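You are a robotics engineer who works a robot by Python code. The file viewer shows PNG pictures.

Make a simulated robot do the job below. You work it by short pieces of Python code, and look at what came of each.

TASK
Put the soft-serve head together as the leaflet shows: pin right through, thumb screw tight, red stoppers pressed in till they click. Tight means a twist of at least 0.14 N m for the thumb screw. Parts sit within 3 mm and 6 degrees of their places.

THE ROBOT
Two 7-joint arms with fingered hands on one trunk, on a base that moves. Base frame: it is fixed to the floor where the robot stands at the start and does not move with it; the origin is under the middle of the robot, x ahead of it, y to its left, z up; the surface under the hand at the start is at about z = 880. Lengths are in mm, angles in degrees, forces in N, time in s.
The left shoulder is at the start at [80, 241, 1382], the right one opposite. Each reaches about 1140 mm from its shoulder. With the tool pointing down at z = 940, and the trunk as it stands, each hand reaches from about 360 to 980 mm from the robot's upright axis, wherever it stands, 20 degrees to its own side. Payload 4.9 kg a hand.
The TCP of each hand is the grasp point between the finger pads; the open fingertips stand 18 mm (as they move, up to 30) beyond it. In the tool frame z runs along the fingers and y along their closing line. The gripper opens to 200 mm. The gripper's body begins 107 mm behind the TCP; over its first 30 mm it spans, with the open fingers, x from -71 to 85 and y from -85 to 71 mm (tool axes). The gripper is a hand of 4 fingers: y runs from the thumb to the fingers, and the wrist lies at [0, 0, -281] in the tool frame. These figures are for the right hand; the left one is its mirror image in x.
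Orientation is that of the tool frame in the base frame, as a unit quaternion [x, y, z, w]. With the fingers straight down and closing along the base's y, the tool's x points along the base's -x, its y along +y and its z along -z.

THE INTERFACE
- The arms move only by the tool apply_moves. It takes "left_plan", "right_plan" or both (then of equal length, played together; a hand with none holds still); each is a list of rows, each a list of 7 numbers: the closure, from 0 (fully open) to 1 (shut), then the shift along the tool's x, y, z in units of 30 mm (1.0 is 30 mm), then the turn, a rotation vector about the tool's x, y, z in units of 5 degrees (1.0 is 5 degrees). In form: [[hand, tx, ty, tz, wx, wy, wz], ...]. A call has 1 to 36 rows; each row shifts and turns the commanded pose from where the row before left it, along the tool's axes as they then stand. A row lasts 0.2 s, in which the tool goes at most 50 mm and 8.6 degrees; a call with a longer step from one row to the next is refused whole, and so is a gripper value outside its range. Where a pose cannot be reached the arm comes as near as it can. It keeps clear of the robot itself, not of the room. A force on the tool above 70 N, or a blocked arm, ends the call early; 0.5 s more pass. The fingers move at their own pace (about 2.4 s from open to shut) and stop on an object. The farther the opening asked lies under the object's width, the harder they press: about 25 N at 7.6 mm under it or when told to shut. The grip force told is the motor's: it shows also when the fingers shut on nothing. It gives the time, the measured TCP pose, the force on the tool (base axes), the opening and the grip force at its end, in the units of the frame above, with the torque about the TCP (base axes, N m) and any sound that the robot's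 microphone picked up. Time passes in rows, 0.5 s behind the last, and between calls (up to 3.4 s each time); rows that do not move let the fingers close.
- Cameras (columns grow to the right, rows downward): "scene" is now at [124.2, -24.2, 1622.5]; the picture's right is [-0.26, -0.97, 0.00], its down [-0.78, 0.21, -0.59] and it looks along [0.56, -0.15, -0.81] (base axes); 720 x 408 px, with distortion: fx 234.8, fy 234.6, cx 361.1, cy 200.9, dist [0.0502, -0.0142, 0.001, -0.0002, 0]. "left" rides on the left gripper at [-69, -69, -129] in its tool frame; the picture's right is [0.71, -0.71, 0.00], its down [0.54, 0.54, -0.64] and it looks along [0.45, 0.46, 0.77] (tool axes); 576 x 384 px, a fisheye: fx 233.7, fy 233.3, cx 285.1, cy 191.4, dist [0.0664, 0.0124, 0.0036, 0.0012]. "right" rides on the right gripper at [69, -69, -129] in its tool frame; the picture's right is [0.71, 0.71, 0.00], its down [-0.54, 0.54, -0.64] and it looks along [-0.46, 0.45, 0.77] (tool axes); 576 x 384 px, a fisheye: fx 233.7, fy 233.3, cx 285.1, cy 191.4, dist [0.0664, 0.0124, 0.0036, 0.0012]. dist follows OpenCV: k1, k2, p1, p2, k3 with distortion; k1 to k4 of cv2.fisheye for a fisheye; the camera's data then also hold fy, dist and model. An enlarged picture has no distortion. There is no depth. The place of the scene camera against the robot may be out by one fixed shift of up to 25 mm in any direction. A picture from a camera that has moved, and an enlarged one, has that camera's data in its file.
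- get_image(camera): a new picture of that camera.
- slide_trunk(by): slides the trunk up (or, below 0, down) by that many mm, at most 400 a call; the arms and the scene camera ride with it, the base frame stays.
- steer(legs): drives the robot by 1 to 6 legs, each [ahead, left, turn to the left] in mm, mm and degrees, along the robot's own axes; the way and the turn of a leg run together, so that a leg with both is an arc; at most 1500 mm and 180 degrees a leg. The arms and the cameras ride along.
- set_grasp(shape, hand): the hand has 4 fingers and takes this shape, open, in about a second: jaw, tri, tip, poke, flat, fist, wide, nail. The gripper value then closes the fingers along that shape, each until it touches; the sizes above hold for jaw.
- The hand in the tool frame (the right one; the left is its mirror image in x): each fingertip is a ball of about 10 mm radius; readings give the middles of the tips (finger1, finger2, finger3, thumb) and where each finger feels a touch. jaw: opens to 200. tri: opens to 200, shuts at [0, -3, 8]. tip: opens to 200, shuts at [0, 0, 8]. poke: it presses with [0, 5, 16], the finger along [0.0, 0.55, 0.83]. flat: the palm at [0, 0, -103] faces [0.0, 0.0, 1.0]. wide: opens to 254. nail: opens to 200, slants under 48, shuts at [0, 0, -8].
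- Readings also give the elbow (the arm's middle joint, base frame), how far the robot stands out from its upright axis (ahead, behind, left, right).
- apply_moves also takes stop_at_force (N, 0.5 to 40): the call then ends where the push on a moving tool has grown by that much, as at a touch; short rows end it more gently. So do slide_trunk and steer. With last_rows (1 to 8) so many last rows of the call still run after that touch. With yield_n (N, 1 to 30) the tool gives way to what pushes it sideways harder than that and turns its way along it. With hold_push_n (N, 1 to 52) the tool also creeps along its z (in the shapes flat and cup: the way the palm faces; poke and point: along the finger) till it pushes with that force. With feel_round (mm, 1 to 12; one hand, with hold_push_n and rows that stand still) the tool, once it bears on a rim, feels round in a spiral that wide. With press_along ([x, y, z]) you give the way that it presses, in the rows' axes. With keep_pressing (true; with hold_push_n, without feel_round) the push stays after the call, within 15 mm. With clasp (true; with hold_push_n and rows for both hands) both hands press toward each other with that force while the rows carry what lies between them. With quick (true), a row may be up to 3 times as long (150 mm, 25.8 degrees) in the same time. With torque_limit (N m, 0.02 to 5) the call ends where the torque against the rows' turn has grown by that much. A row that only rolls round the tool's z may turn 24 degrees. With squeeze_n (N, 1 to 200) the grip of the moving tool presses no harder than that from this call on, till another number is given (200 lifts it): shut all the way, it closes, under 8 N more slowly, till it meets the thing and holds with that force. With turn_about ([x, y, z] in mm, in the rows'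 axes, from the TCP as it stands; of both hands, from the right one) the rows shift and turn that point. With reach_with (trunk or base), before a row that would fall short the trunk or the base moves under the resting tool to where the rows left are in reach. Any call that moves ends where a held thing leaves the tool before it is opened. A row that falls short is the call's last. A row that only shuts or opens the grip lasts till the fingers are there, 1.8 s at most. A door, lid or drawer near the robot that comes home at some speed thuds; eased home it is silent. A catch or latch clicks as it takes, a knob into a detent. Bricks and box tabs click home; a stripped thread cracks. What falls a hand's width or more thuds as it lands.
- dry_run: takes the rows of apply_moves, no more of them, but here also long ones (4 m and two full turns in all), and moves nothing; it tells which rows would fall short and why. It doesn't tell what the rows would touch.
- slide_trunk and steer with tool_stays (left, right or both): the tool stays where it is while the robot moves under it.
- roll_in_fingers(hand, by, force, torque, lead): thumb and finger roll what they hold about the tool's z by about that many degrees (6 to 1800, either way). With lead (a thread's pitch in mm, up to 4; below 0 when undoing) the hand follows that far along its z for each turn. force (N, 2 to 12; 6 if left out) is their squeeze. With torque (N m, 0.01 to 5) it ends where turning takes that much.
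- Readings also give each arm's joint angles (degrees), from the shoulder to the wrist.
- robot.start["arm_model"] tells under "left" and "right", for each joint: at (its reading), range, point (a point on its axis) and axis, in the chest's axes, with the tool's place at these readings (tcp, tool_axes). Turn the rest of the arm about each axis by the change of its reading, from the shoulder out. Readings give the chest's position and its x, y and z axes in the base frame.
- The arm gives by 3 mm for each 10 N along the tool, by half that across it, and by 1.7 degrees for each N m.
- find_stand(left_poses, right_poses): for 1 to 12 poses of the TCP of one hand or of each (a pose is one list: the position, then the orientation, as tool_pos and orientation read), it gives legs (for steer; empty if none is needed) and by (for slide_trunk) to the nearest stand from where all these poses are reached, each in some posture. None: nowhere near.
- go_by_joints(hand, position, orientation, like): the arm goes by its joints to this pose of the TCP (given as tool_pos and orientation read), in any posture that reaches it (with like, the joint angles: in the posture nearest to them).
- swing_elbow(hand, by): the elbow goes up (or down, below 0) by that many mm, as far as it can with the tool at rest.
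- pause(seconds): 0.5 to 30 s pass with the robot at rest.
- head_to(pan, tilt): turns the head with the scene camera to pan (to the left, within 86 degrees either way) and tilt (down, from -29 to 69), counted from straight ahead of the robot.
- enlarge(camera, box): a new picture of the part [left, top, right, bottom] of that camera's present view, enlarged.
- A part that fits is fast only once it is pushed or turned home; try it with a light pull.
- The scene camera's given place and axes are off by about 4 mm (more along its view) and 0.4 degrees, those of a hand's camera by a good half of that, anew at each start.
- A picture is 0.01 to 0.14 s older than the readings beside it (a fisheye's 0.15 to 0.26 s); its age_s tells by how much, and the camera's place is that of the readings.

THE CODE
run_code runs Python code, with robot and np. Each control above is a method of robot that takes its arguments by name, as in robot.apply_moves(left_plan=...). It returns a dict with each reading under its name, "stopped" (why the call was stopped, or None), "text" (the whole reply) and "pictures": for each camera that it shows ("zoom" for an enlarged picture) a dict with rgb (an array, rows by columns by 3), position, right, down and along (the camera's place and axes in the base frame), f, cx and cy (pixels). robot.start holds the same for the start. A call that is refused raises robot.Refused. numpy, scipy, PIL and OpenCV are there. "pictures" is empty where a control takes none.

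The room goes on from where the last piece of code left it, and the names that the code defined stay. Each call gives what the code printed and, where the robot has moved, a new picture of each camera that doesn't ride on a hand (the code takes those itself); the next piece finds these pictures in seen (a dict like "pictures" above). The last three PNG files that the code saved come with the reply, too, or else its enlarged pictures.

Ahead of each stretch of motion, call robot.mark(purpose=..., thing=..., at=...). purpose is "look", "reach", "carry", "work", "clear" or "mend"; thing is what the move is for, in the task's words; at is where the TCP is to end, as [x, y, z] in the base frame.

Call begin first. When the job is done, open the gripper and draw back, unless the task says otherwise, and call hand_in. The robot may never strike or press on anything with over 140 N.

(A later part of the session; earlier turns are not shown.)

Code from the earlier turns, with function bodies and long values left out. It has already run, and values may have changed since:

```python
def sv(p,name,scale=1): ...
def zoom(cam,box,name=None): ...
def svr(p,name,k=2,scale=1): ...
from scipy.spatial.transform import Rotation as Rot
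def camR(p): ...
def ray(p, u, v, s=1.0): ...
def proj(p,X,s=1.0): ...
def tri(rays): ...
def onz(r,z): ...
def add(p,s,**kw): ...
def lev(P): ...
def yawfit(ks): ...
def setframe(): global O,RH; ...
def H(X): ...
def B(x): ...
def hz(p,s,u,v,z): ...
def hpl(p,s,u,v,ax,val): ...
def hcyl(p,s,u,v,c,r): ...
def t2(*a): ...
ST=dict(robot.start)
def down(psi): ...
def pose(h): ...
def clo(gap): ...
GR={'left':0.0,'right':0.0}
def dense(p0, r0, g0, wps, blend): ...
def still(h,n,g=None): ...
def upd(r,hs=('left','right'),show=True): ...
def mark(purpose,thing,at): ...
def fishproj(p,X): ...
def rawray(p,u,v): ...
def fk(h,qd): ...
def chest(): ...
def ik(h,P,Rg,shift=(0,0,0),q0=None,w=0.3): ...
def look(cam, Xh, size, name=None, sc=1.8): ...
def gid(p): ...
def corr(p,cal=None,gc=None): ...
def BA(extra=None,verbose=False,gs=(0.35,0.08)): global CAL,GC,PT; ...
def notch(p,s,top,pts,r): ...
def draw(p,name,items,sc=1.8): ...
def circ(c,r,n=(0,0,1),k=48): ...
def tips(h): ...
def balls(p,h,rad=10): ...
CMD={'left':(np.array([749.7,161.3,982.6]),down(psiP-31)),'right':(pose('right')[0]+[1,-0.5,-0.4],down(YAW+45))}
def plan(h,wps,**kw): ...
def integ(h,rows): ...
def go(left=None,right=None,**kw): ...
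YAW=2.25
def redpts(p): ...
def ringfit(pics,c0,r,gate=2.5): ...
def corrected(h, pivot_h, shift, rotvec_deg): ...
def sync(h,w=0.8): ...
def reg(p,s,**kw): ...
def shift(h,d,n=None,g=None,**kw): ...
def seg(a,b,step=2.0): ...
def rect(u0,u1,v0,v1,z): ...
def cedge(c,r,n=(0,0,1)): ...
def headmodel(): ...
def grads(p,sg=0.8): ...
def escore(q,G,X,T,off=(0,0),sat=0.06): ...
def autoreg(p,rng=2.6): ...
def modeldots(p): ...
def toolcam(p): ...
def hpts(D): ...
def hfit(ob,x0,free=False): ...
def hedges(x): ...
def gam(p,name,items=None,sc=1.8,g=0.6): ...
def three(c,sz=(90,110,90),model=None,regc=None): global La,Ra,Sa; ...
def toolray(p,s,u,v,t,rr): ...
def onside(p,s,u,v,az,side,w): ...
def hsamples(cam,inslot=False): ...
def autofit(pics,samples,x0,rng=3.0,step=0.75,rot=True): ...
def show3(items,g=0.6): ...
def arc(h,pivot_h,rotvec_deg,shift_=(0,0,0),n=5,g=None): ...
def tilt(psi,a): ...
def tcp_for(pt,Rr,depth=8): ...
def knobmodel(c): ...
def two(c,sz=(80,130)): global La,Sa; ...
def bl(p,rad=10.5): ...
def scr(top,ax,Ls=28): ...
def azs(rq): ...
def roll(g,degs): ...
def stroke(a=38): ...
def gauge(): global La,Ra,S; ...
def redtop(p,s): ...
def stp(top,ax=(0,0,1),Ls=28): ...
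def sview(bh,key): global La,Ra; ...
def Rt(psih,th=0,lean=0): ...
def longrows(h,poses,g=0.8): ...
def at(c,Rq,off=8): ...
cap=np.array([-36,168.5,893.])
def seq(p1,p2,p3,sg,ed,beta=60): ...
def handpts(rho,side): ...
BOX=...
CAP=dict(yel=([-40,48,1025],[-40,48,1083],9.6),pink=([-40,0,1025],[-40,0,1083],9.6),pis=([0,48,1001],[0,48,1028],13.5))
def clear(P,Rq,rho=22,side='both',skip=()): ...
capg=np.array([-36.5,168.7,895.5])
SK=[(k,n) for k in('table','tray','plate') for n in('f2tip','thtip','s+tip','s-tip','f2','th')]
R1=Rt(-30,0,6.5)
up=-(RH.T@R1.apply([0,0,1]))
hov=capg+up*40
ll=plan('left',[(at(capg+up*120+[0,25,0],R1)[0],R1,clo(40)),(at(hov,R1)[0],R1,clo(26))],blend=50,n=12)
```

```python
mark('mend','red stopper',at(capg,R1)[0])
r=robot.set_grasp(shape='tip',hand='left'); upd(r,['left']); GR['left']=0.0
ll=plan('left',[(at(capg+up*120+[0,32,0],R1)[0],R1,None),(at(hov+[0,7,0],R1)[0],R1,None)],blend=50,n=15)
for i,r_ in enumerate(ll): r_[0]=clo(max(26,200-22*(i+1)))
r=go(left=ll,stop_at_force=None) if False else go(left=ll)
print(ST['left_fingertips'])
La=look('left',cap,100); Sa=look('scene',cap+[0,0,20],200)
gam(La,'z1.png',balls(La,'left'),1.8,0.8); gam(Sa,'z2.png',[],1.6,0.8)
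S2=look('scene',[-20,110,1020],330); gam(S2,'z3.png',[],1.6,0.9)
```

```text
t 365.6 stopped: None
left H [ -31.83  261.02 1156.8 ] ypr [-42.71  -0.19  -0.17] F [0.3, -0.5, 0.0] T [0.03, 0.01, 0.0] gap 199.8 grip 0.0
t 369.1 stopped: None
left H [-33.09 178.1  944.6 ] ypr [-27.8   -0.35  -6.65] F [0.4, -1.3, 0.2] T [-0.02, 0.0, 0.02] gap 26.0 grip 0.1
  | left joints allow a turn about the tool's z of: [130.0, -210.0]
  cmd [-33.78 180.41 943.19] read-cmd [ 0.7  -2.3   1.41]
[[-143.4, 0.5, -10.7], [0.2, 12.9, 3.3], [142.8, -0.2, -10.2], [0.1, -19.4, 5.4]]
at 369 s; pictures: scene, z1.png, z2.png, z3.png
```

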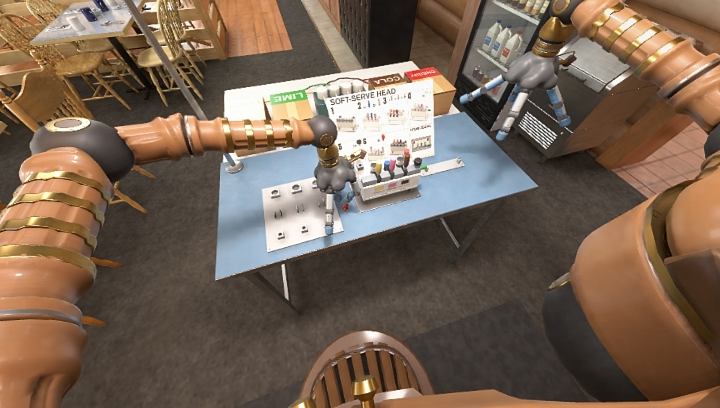

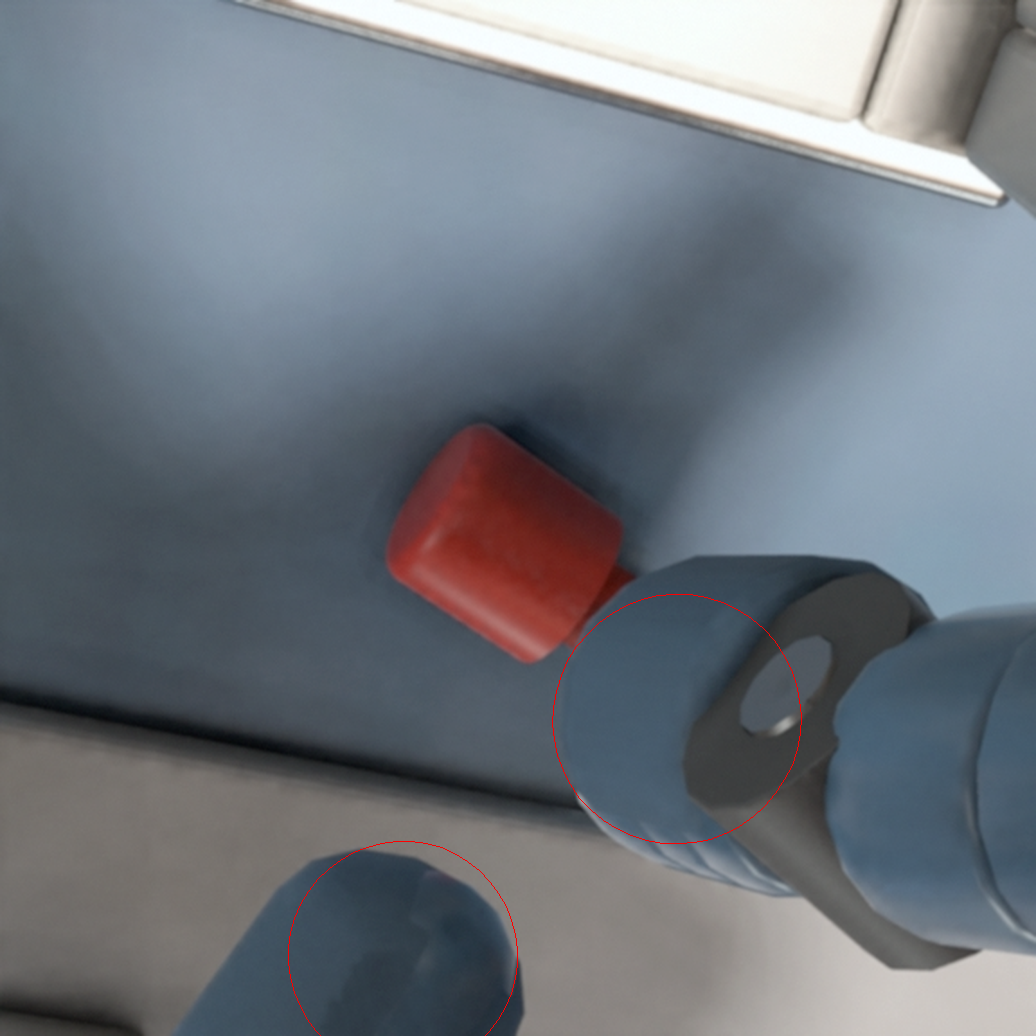

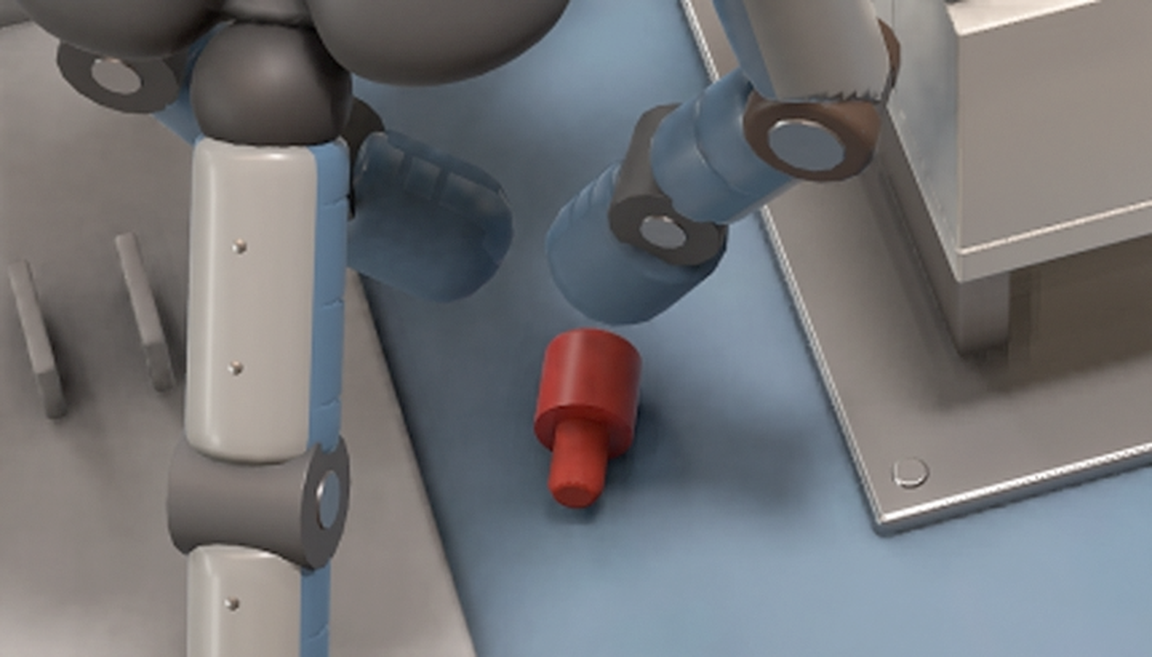

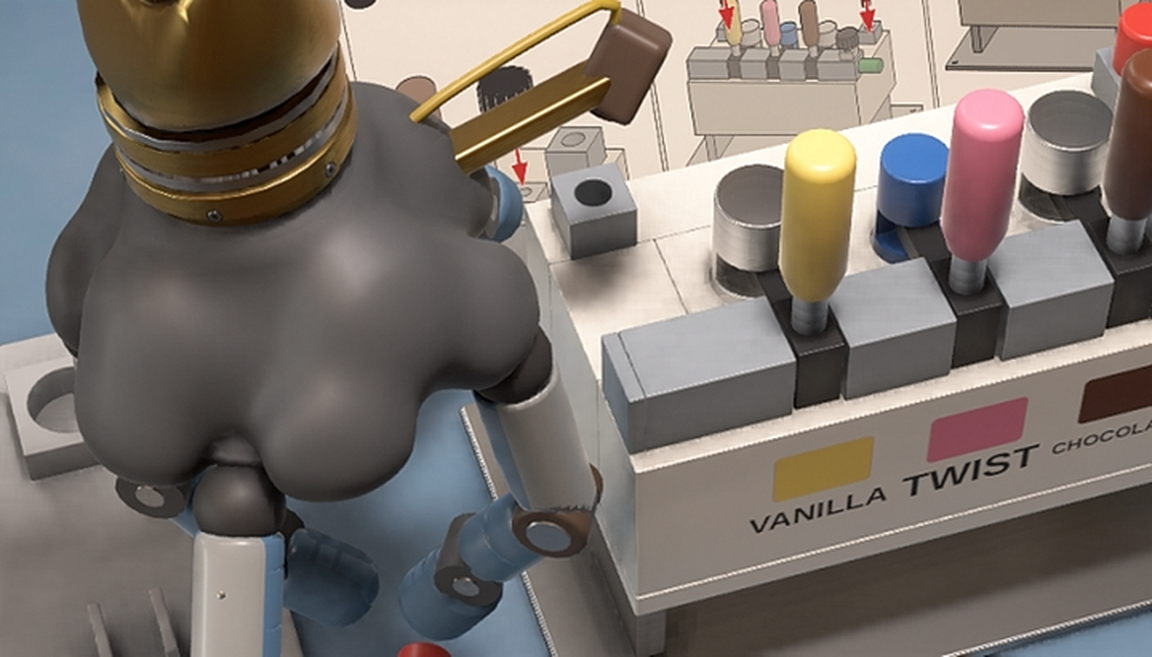

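```python
r=robot.pause(seconds=0.5); upd(r,['left']); print(ST['left_fingertips'])
P,Rq=pose('left')
def sph(p,L_,col='red'): return [(circ(P+Rq.apply(c[:3]),c[3],P+Rq.apply(c[:3])-corr(p)['position']),col) for c in L_]
lob=[[sx*38,sy*38,-128,28] for sx in(1,-1) for sy in(1,-1)]
ax_=[[0,47,-125,24],[0,-47,-125,24],[47,0,-125,24],[-47,0,-125,24],[-72,-72,-137,22],[0,-58,-45,12]]
S2=look('scene',[-30,150,1030],300); gam(S2,'z1.png',sph(S2,lob)+sph(S2,ax_,'cyan'),1.6,0.9)
R2=look('right',[-30,150,1040],260); gam(R2,'z2.png',sph(R2,lob)+sph(R2,ax_,'cyan'),1.8,0.8)
pl=robot.get_image(camera='left')['pictures']['left']; sv(pl,'z3.png',2)
```

```text
t 369.6 stopped: None
left H [-33.08 178.2  944.7 ] ypr [-27.8   -0.35  -6.65] F [-0.4, -1.0, 0.2] T [-0.01, -0.01, 0.0] gap 26.7 grip 0.0
  | left_mean force: [-0.3, 0.08, -0.1]
  | right_mean force: [-0.15, 0.17, 0.21]
[[-145.7, 0.0, -13.5], [-0.5, 23.1, 7.5], [147.3, 0.0, -14.4], [0.0, -22.7, 8.0]]
at 370 s; pictures: scene, z1.png, z2.png, z3.png
```

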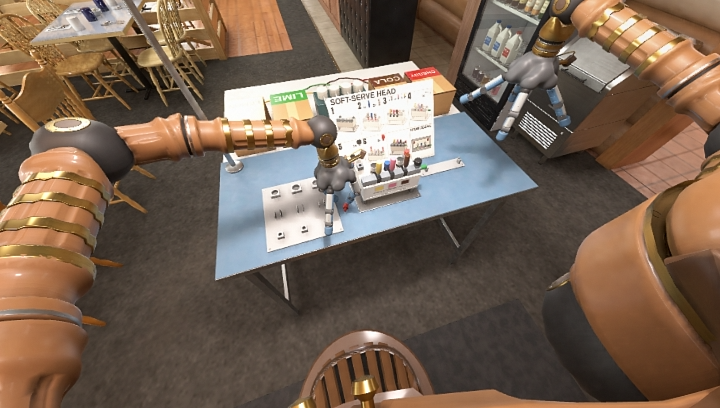

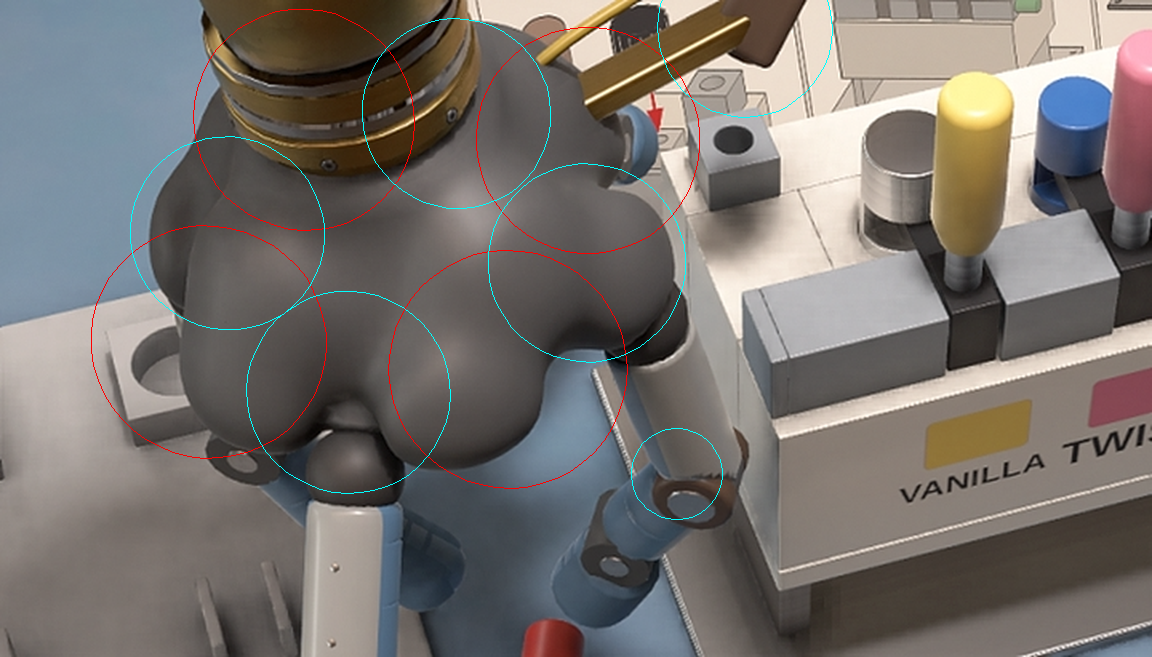

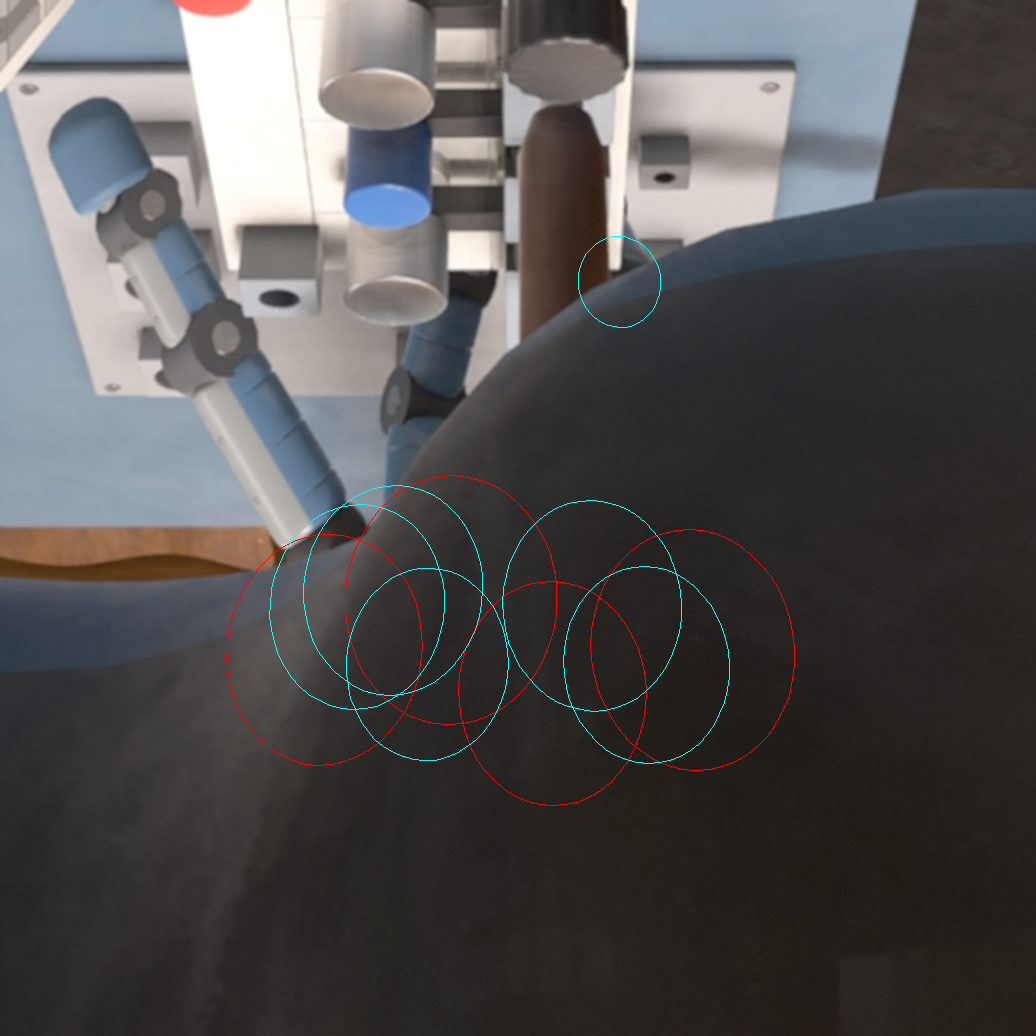

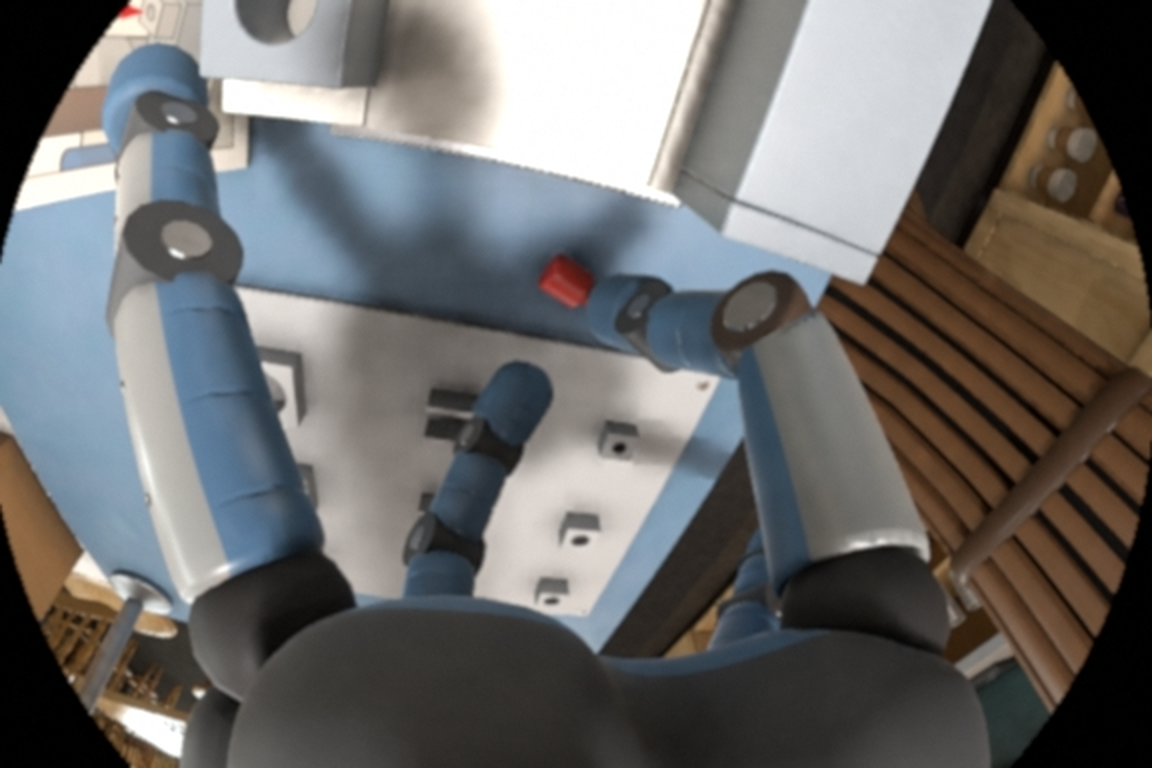

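```python
o,dv=ray(corr(S2),686,505,1.6); o=Rq.inv().apply(o-P); dv=Rq.inv().apply(dv); print('PIP',o+dv*(12.5-o[0])/dv[0])
o,dv=ray(corr(S2),614,566,1.6); o=Rq.inv().apply(o-P); dv=Rq.inv().apply(dv); print('DIP',o+dv*(11-o[0])/dv[0])
La=look('left',cap,70); Sa=look('scene',cap+[0,0,20],110)
def lying(c,az,rollup=0):
    a=RH@np.array([np.cos(np.radians(az)),np.sin(np.radians(az)),0]); C=B(c)
    return [(circ(C-a*7,8.8,a),'yellow'),(circ(C+a*8,8.8,a),'yellow'),(circ(C+a*20.5,4.9,a),'cyan')]
m=lying([-36.5,168.3,893],158)
gam(La,'z1.png',m+balls(La,'left'),1.8,0.8); gam(Sa,'z2.png',m+balls(Sa,'left'),1.6,0.8)
```

```text
PIP [ 12.5  -63.99 -48.56]
DIP [ 11.   -38.72 -16.07]
at 370 s; pictures: z1.png, z2.png
```

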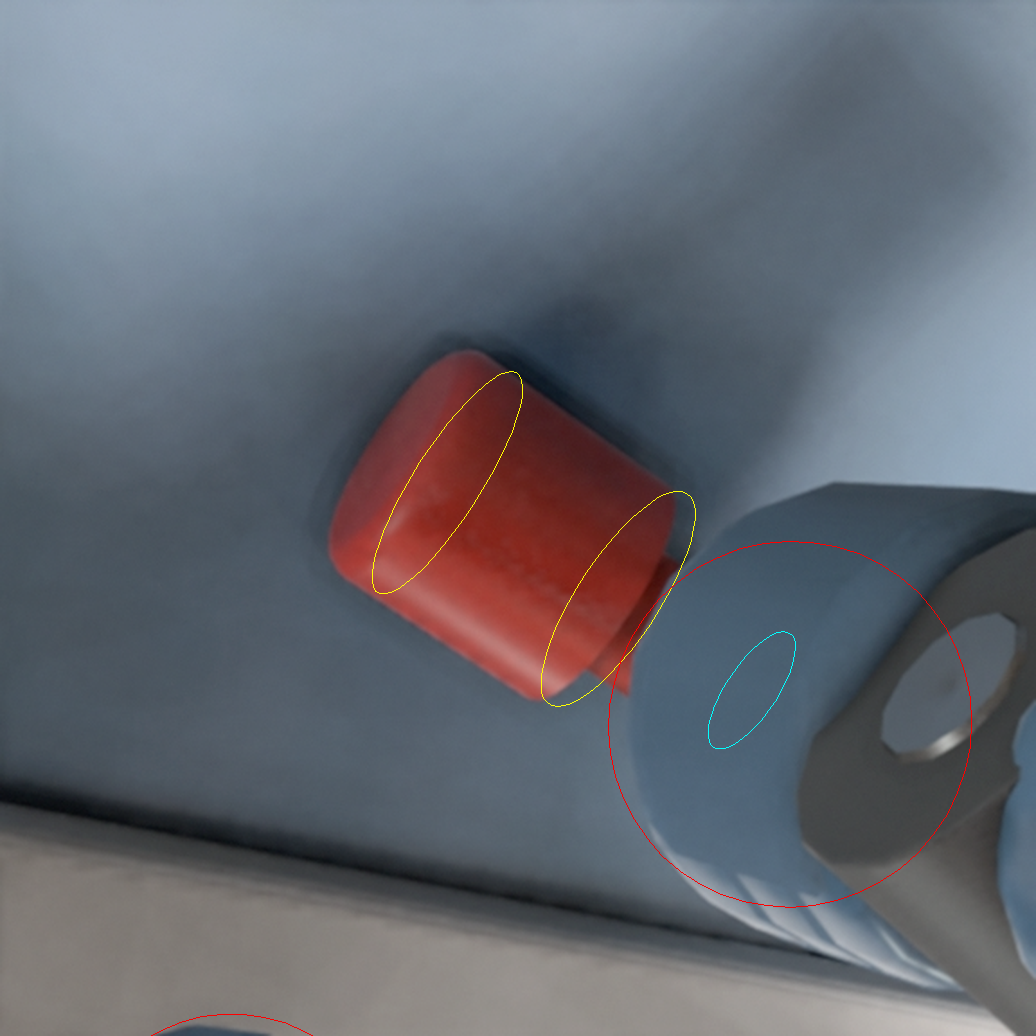

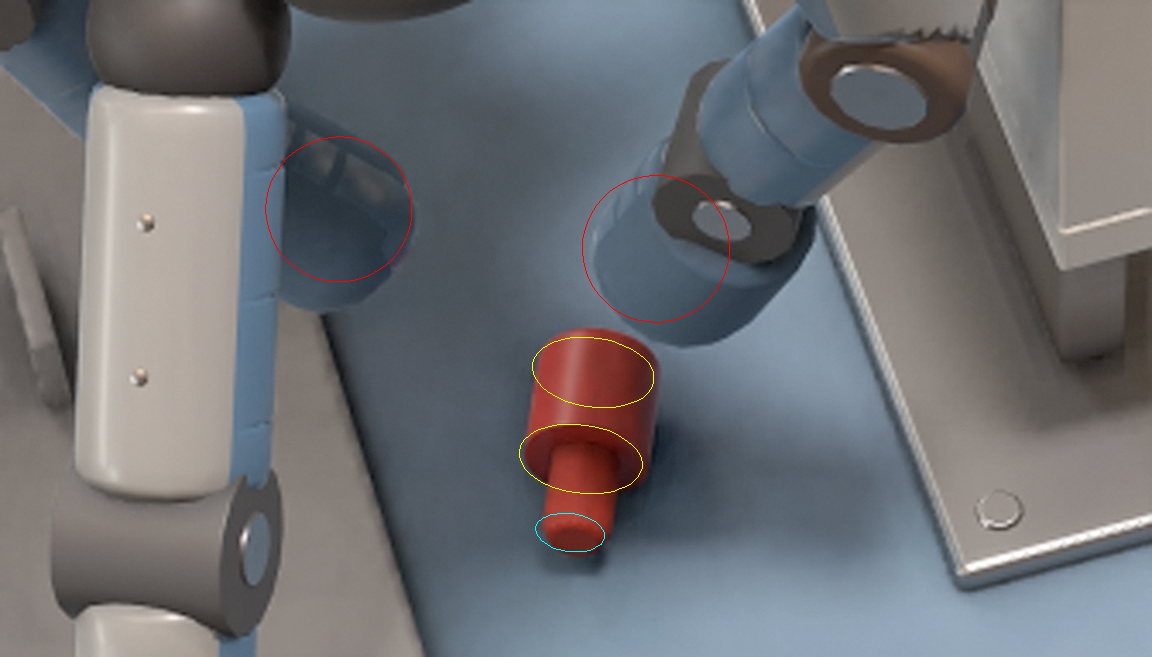

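```python
R1=Rt(-30,-1.5,7)
print(np.round(-(RH.T@R1.apply([0,0,1])),3))
tg=np.array([-35.2,167.8,896.5])+3*np.array([.5,.866,0])+2*np.array([-.866,.5,0])
now=H(P+Rq.apply([0,0,8])); dlt=tg-now; print(now,tg,dlt)
cp=H(CMD['left'][0]+CMD['left'][1].apply([0,0,8]))
up=-(RH.T@R1.apply([0,0,1]))
ll=plan('left',[(at(cp+dlt+up*16,R1)[0],R1,None),(at(cp+dlt+[0,0,3],R1)[0],R1,None)],blend=10,n=6)
g=clo(24)
for r_ in ll: r_[0]=g
ll+=[[g,*map(float,R1.inv().apply([0,0,-1.2])/30),0,0,0] for _ in range(6)]
mark('mend','red stopper',at(tg,R1)[0])
r=go(left=ll,stop_at_force=2.5); print(ST['left_fingertips'],[H(t) for t in tips('left')])
La=look('left',cap,80); Sa=look('scene',cap+[0,0,20],170)
gam(La,'z1.png',[],1.8,0.7); gam(Sa,'z2.png',[],1.6,0.8)
pl=robot.get_image(camera='left')['pictures']['left']; sv(pl,'z3.png',2)
```

```text
[0.04 0.12 0.99]
[-33.51 177.38 936.75] [-35.43 171.4  896.5 ] [ -1.93  -5.98 -40.25]
t 372.9 stopped: stopped in row 12 (left hand): the force on the tool changed by as much as was asked; the commanded pose now lies on the row's line, as far along as the tool got
left H [-35.57 173.6  901.2 ] ypr [-27.39  -1.52  -7.19] F [0.0, 0.7, -0.4] T [0.03, -0.03, -0.03] gap 24.6 grip 0.0
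  | left joints allow a turn about the tool's z of: [130.0, -210.0]
  | stopped in row 12 (left hand): the force on the tool changed by as much as was asked; the commanded pose now lies on the row's line, as far along as the tool got
  resync; planned end [-35.86 174.59 898.73]
  cmd [-35.57 173.6  901.2 ] read-cmd [0. 0. 0.]
[[-145.7, 0.0, -13.5], [-0.8, 21.0, 7.9], [145.2, -0.2, -13.0], [0.0, -22.6, 7.0]] [array([ 91.55, 103.2 , 918.45]), array([-24.81, 190.31, 890.76]), array([-161.31,  246.79,  910.27]), array([-46.99, 153.29, 897.08])]
at 373 s; pictures: scene, z1.png, z2.png, z3.png
```

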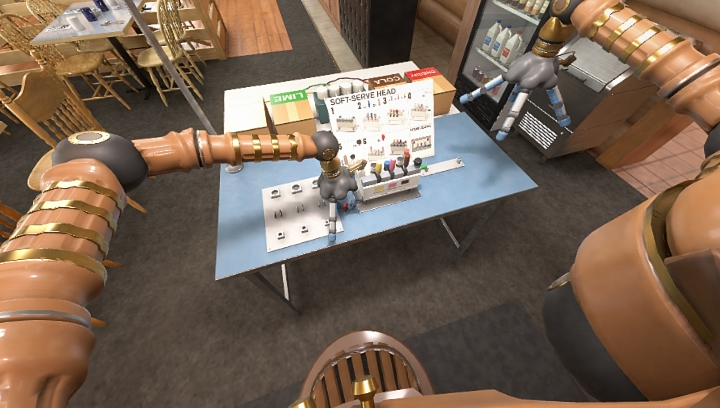

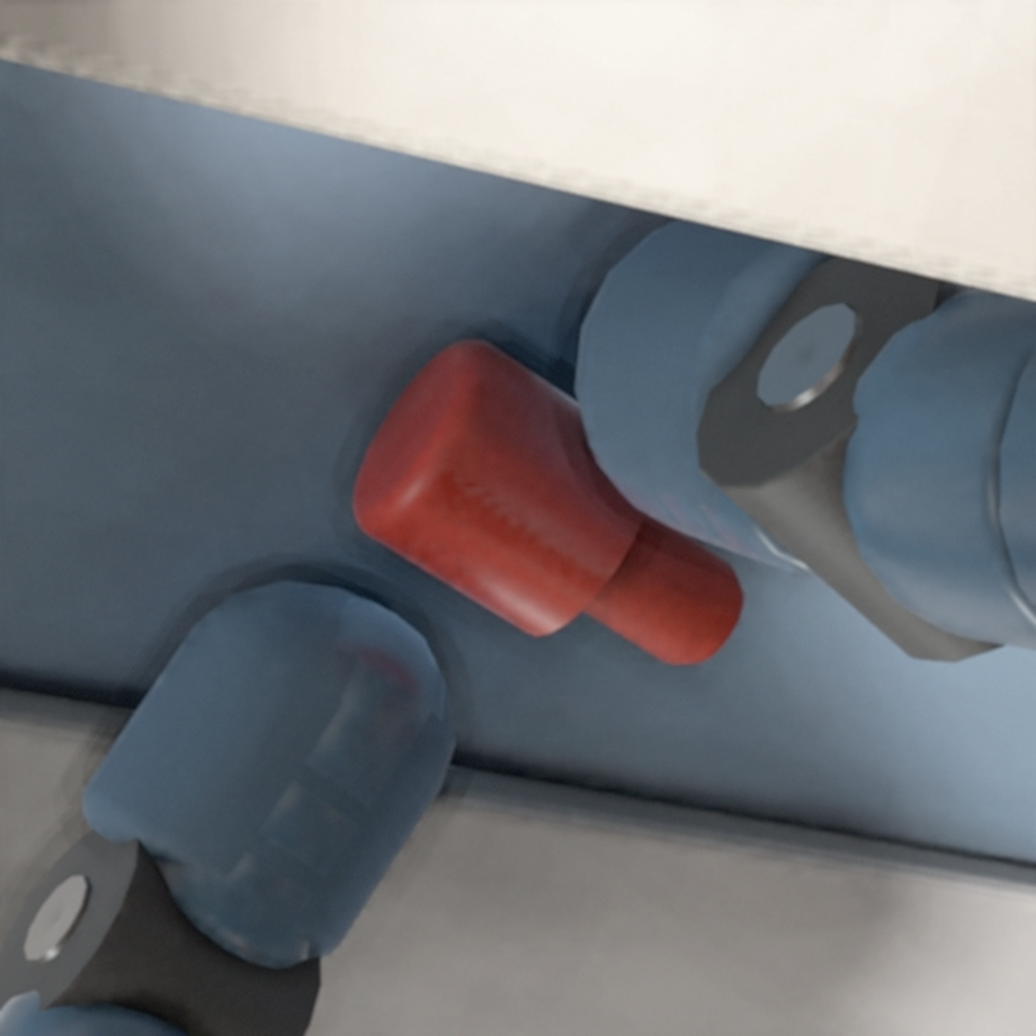

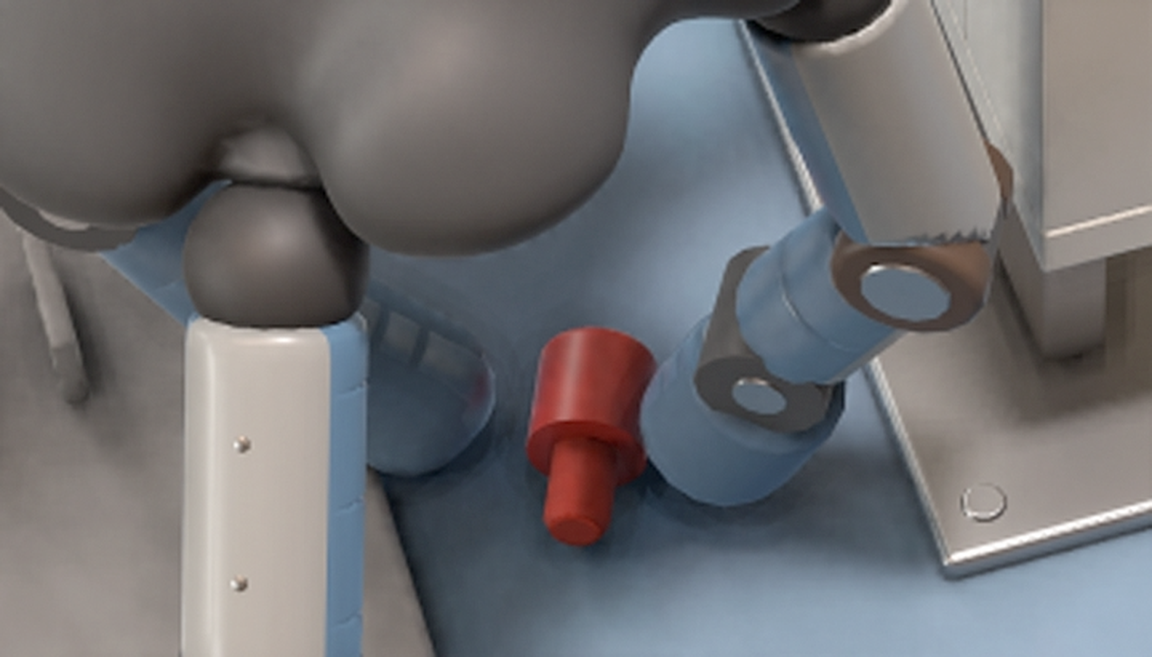

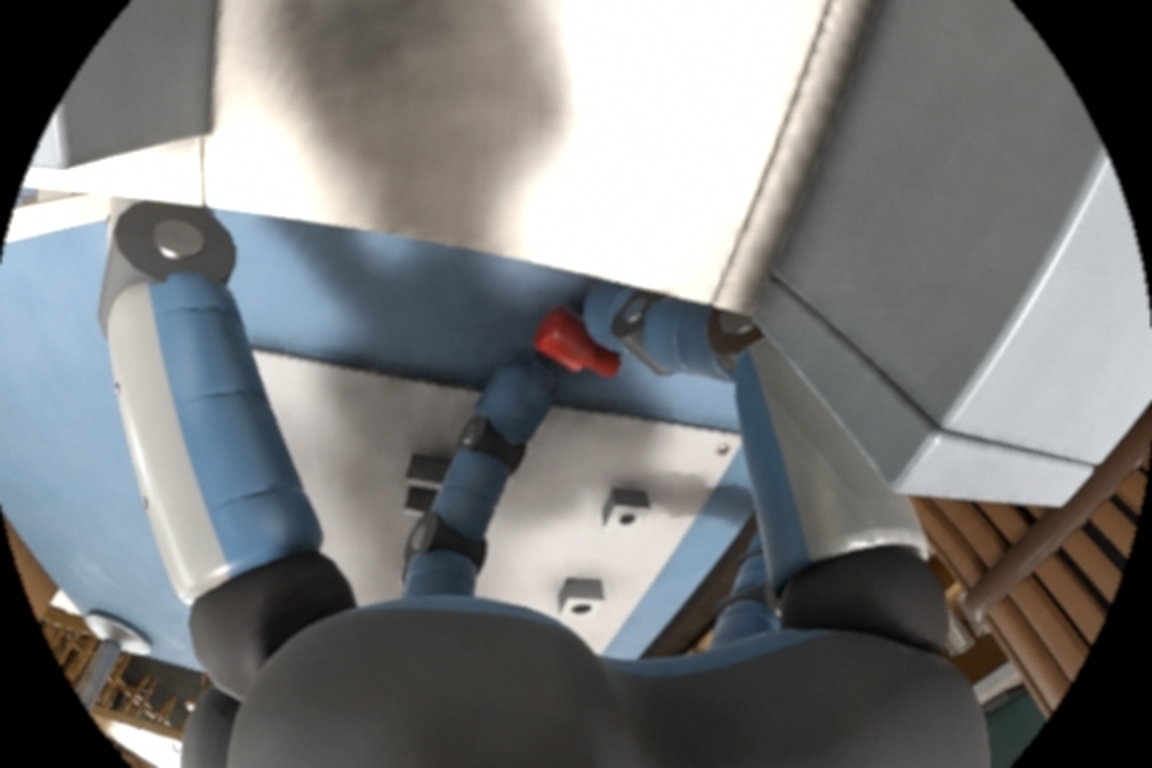

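```python
rows=[[clo(21),-1.6/30,-0.5/30,-0.3/30,0,0,0]]+still('left',3,clo(4))
r=go(left=rows,squeeze_n=10); print(ST['left_fingertips'])
La=look('left',cap,80); Sa=look('scene',cap+[0,0,10],120)
gam(La,'z1.png',[],1.8,0.7); gam(Sa,'z2.png',[],1.6,0.8)
```

```text
t 375.0 stopped: None
left H [-34.94 171.67 902.1 ] ypr [-27.39  -1.52  -7.19] F [-0.2, 0.6, 0.5] T [-0.03, 0.0, 0.02] gap 17.3 grip 10.6
  | left_mean force: [-0.29, -0.01, -0.12]
  | left_touch: [-, [0.0, 8.7, 9.2], -, [1.1, -8.8, 8.9]]
  | right_mean force: [-0.01, -0.03, -0.14]
  | left joints allow a turn about the tool's z of: [130.0, -210.0]
  cmd [-34.42 172.41 901.6 ] read-cmd [-0.53 -0.74  0.5 ]
[[-125.1, 0.6, 1.8], [0.2, 13.5, 6.7], [127.3, -0.4, 0.7], [-0.8, -16.2, 6.7]]
at 375 s; pictures: scene, z1.png, z2.png
```

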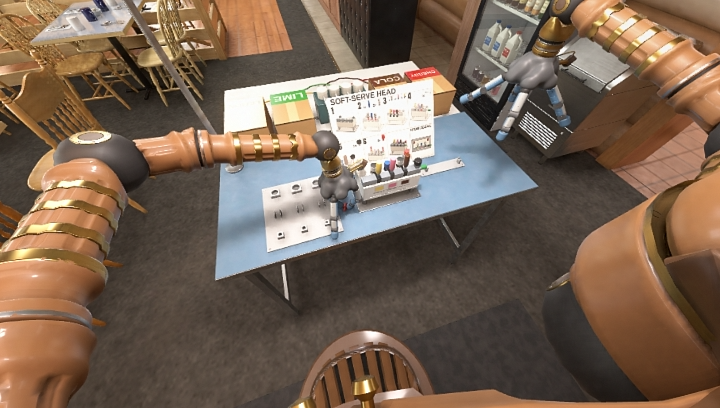

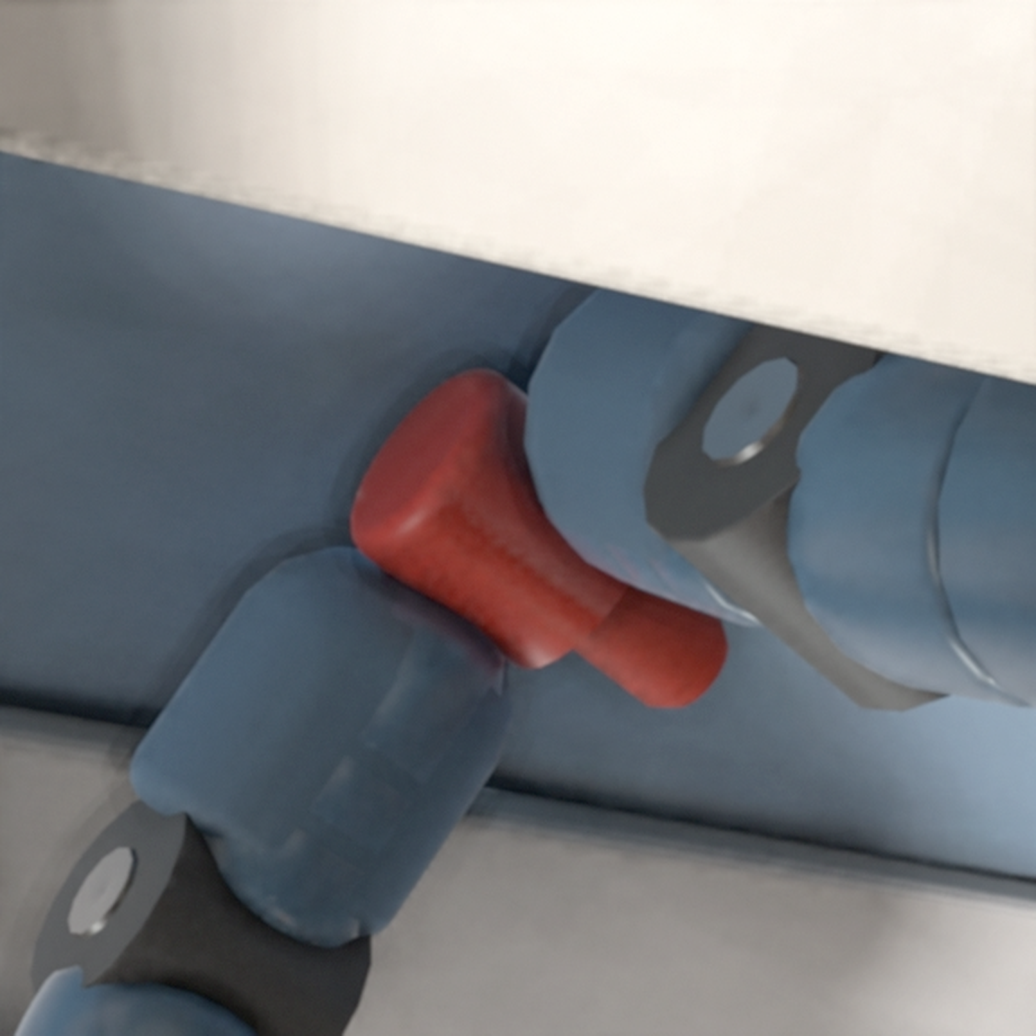

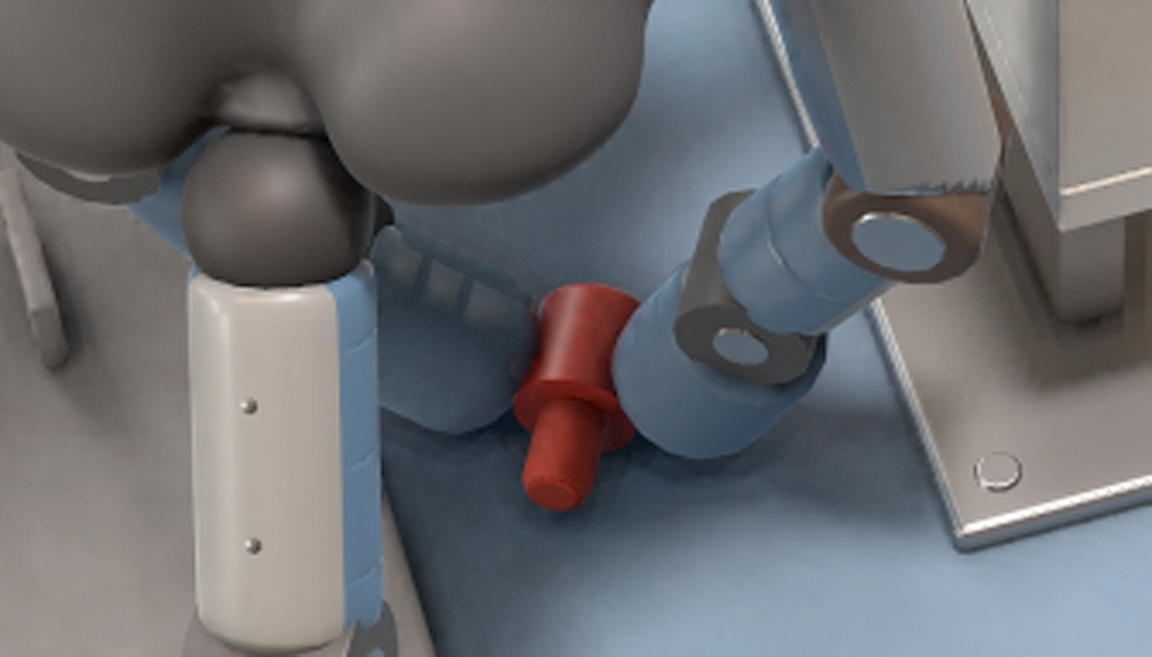

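```python
def handpts(rho,side):
    P=[];N=[]
    def seg(a,b,r,nm,k=6):
        for t in np.linspace(0,1,k): P.append([*(np.array(a)*(1-t)+np.array(b)*t),r]); N.append(nm)
    for s,nm in((1,'f2'),(-1,'th')):
        J=[(rho,8),(rho+15.5,-16),(59+(rho-15)*0.62,-48),(52,-100)]; J=[(0,s*a,b) for a,b in J]
        P.append([*J[0],9]); N.append(nm+'tip'); seg(np.array(J[0])*.6+np.array(J[1])*.4,J[1],11.5,nm); seg(J[1],J[2],13,nm); seg(J[2],J[3],12,nm)
        P.append([0,s*47,-125,24]); N.append('palm')
    for s,nm in((1,'s+'),(-1,'s-')):
        for J in ([(116,6),(108,-20),(92,-52),(55,-100)],[(146,-13),(126,-32),(98,-59),(55,-100)]):
            if side=='out' and J[0][0]==116: continue
            J=[(s*a,0,b) for a,b in J]; P.append([*J[0],10]); N.append(nm+'tip'); seg(np.array(J[0])*.6+np.array(J[1])*.4,J[1],11.5,nm); seg(J[1],J[2],12,nm); seg(J[2],J[3],12,nm)
        P.append([s*47,0,-125,24]); N.append('palm')
    for sx in(1,-1):
        for sy in (1,-1): P.append([sx*38,sy*22,-125,24]); N.append('palm')
    seg((0,0,-150),(0,0,-281),40,'wrist'); P.append([-72,-72,-137,18]); N.append('cam'); seg((-35,-35,-150),(-69,-69,-140),10,'cam')
    return np.array(P,float),N
ed=np.array([-127,125,893.]); R2=Rt(-150,3)
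W=[at([-38,192,925],R1),at([-80,262,950],Rt(-50)),at([-118,258,950],Rt(-85)),at([-135,175,940],Rt(-130)),at(ed+[0,0,25],R2),at(ed+[0,0,5],R2)]
ll=plan('left',[(P_,R_,None) for P_,R_ in W],blend=35,vmax=40)
for i in range(1,len(ll)+1):
    P_,R_=integ('left',ll[:i]); print(np.round(H(P_)),clear(P_,R_,rho=16,skip=SK if i<2 else ())[:3])
print(robot.dry_run(left_plan=ll)['text'][:80])
for b in (3,25,55): print(b,clear(*at(ed,Rt(-150,b)),rho=23,skip=[('table',n) for n in('f2tip','thtip','f2','th')])[:4])
```

```text
[-35. 177. 909.] [(11.4, 'tray', 's+'), (12.6, 'body', 's-'), (14.5, 'table', 's+')]
[-39. 189. 923.] [(17.3, 'tray', 'f2tip'), (18.6, 'tray', 's+tip'), (19.0, 'h3', 'f2')]
[-47. 207. 938.] [(23.2, 'body', 's-'), (23.3, 'h3', 'f2'), (24.5, 'h3', 'f2tip')]
[-60. 229. 946.] [(21.5, 'body', 's-tip'), (25.4, 'body', 's-'), (34.9, 'h1', 'f2tip')]
[-73. 250. 954.] [(29.8, 'body', 's-tip'), (34.3, 'body', 's-'), (37.1, 'h1', 'thtip')]
[-84. 261. 958.] [(29.1, 'body', 's-tip'), (34.1, 'body', 's-'), (40.7, 'h1', 'thtip')]
[-91. 261. 958.] [(19.8, 'body', 's-tip'), (25.2, 'body', 's-'), (30.9, 'lug', 's-')]
[-99. 260. 958.] [(11.3, 'body', 's-tip'), (17.2, 'body', 's-'), (24.1, 'lug', 's-')]
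[-106.  259.  958.] [(6.3, 'body', 's-tip'), (12.8, 'body', 's-'), (22.8, 'lug', 's-')]
[-114.  258.  958.] [(22.8, 'body', 's-tip'), (25.6, 'body', 's-'), (35.8, 'lug', 's-')]
[-119.  252.  957.] [(40.7, 'h1', 'f2tip'), (43.6, 'body', 's-'), (44.0, 'body', 's-tip')]
[-122.  240.  956.] [(39.2, 'h2', 's+tip'), (39.8, 'h1', 'f2tip'), (46.1, 'h1', 'f2')]
[-124.  227.  954.] [(35.5, 'h2', 's+tip'), (41.5, 'h1', 'f2tip'), (44.4, 'h2', 's+')]
[-127.  215.  953.] [(33.8, 'h2', 's+tip'), (42.7, 'h2', 's+'), (47.3, 'h1', 'f2tip')]
[-129.  202.  951.] [(33.7, 'h2', 's+tip'), (43.0, 'h2', 's+'), (47.3, 'tray', 'f2tip')]
[-132.  189.  950.] [(40.8, 'h1', 's+tip'), (40.9, 'h2', 's+tip'), (45.1, 'body', 'f2')]
[-134.  176.  947.] [(31.5, 'body', 'f2'), (33.2, 'h1', 's+tip'), (34.7, 'lug', 'f2')]
[-133.  160.  942.] [(21.9, 'body', 'f2'), (28.3, 'lug', 'f2'), (34.1, 'h1', 's+tip')]
[-130.  143.  934.] [(22.8, 'body', 'f2'), (28.6, 'h3', 's+tip'), (31.3, 'lug', 'f2')]
[-128.  130.  928.] [(26.0, 'body', 'f2'), (26.7, 'table', 'f2tip'), (26.7, 'table', 'thtip')]
[-127.  125.  914.] [(13.4, 'table', 'f2tip'), (13.4, 'table', 'thtip'), (18.3, 'lug', 'palm')]
[-127.  125.  906.] [(5.0, 'table', 'f2tip'), (5.0, 'table', 'thtip'), (12.1, 'table', 'f2')]
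every row is in reach
left fingertips at the last pose, as now bent (base frame)
3 [(7.1, 'table', 's+tip'), (12.8, 'tray', 's+tip'), (14.9, 'lug', 'palm'), (15.8, 'table', 's+')]
25 [(31.8, 'plate', 'f2'), (31.9, 'plate', 'f2tip'), (39.2, 'table', 's-'), (39.6, 'table', 's-tip')]
55 [(28.7, 'table', 's-'), (31.9, 'plate', 'f2tip'), (34.1, 'plate', 'f2'), (40.4, 'body', 's+')]
at 375 s; pictures: scene
```

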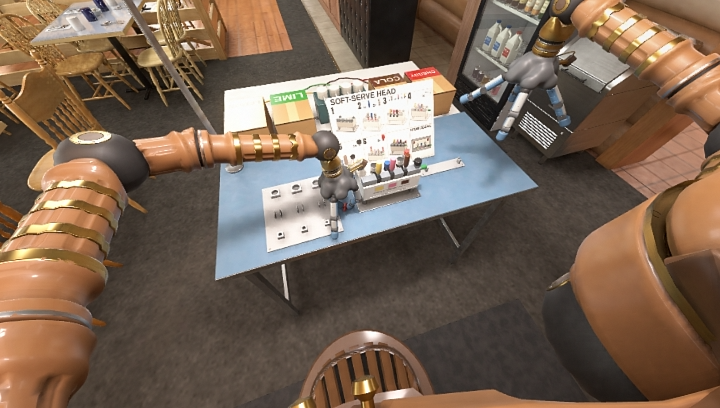

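```python
W=[at([-38,192,925],R1),at([-85,274,950],Rt(-48)),at([-125,268,950],Rt(-85)),at([-138,175,940],Rt(-130)),at(ed+[0,0,25],R2),at(ed+[0,0,6],R2)]
ll=plan('left',[(P_,R_,None) for P_,R_ in W],blend=35,vmax=40)
print(min(clear(*integ('left',ll[:i]),rho=16)[0] for i in range(3,len(ll)-1)))
mark('mend','red stopper',at(ed,R2)[0])
r=go(left=ll); print(ST['left_fingertips'])
La=look('left',ed+[0,0,5],80); Sa=look('scene',ed+[0,0,10],150); Ra=look('right',ed+[0,0,10],110)
gam(La,'z1.png',[],1.8,0.7); gam(Sa,'z2.png',[],1.6,0.8); gam(Ra,'z3.png',[],1.8,0.8)
```

```text
(18.7, 'body', 's-tip')
t 379.8 stopped: None
left H [-127.11  123.35  906.5 ] ypr [-147.47    3.02    0.28] F [0.4, 0.6, 0.4] T [-0.01, 0.01, -0.01] gap 16.7 grip 9.9
  | left_touch: [-, [-0.1, 6.6, 8.7], -, [0.4, -8.3, 9.4]]
  | left joints allow a turn about the tool's z of: [30.0, -330.0]
  cmd [-127.36  124.79  906.99] read-cmd [ 0.25 -1.44 -0.49]
[[-114.8, -0.6, 6.0], [0.2, 13.5, 6.7], [120.9, -0.7, 5.0], [-0.8, -16.2, 6.7]]
at 380 s; pictures: scene, z1.png, z2.png, z3.png
```

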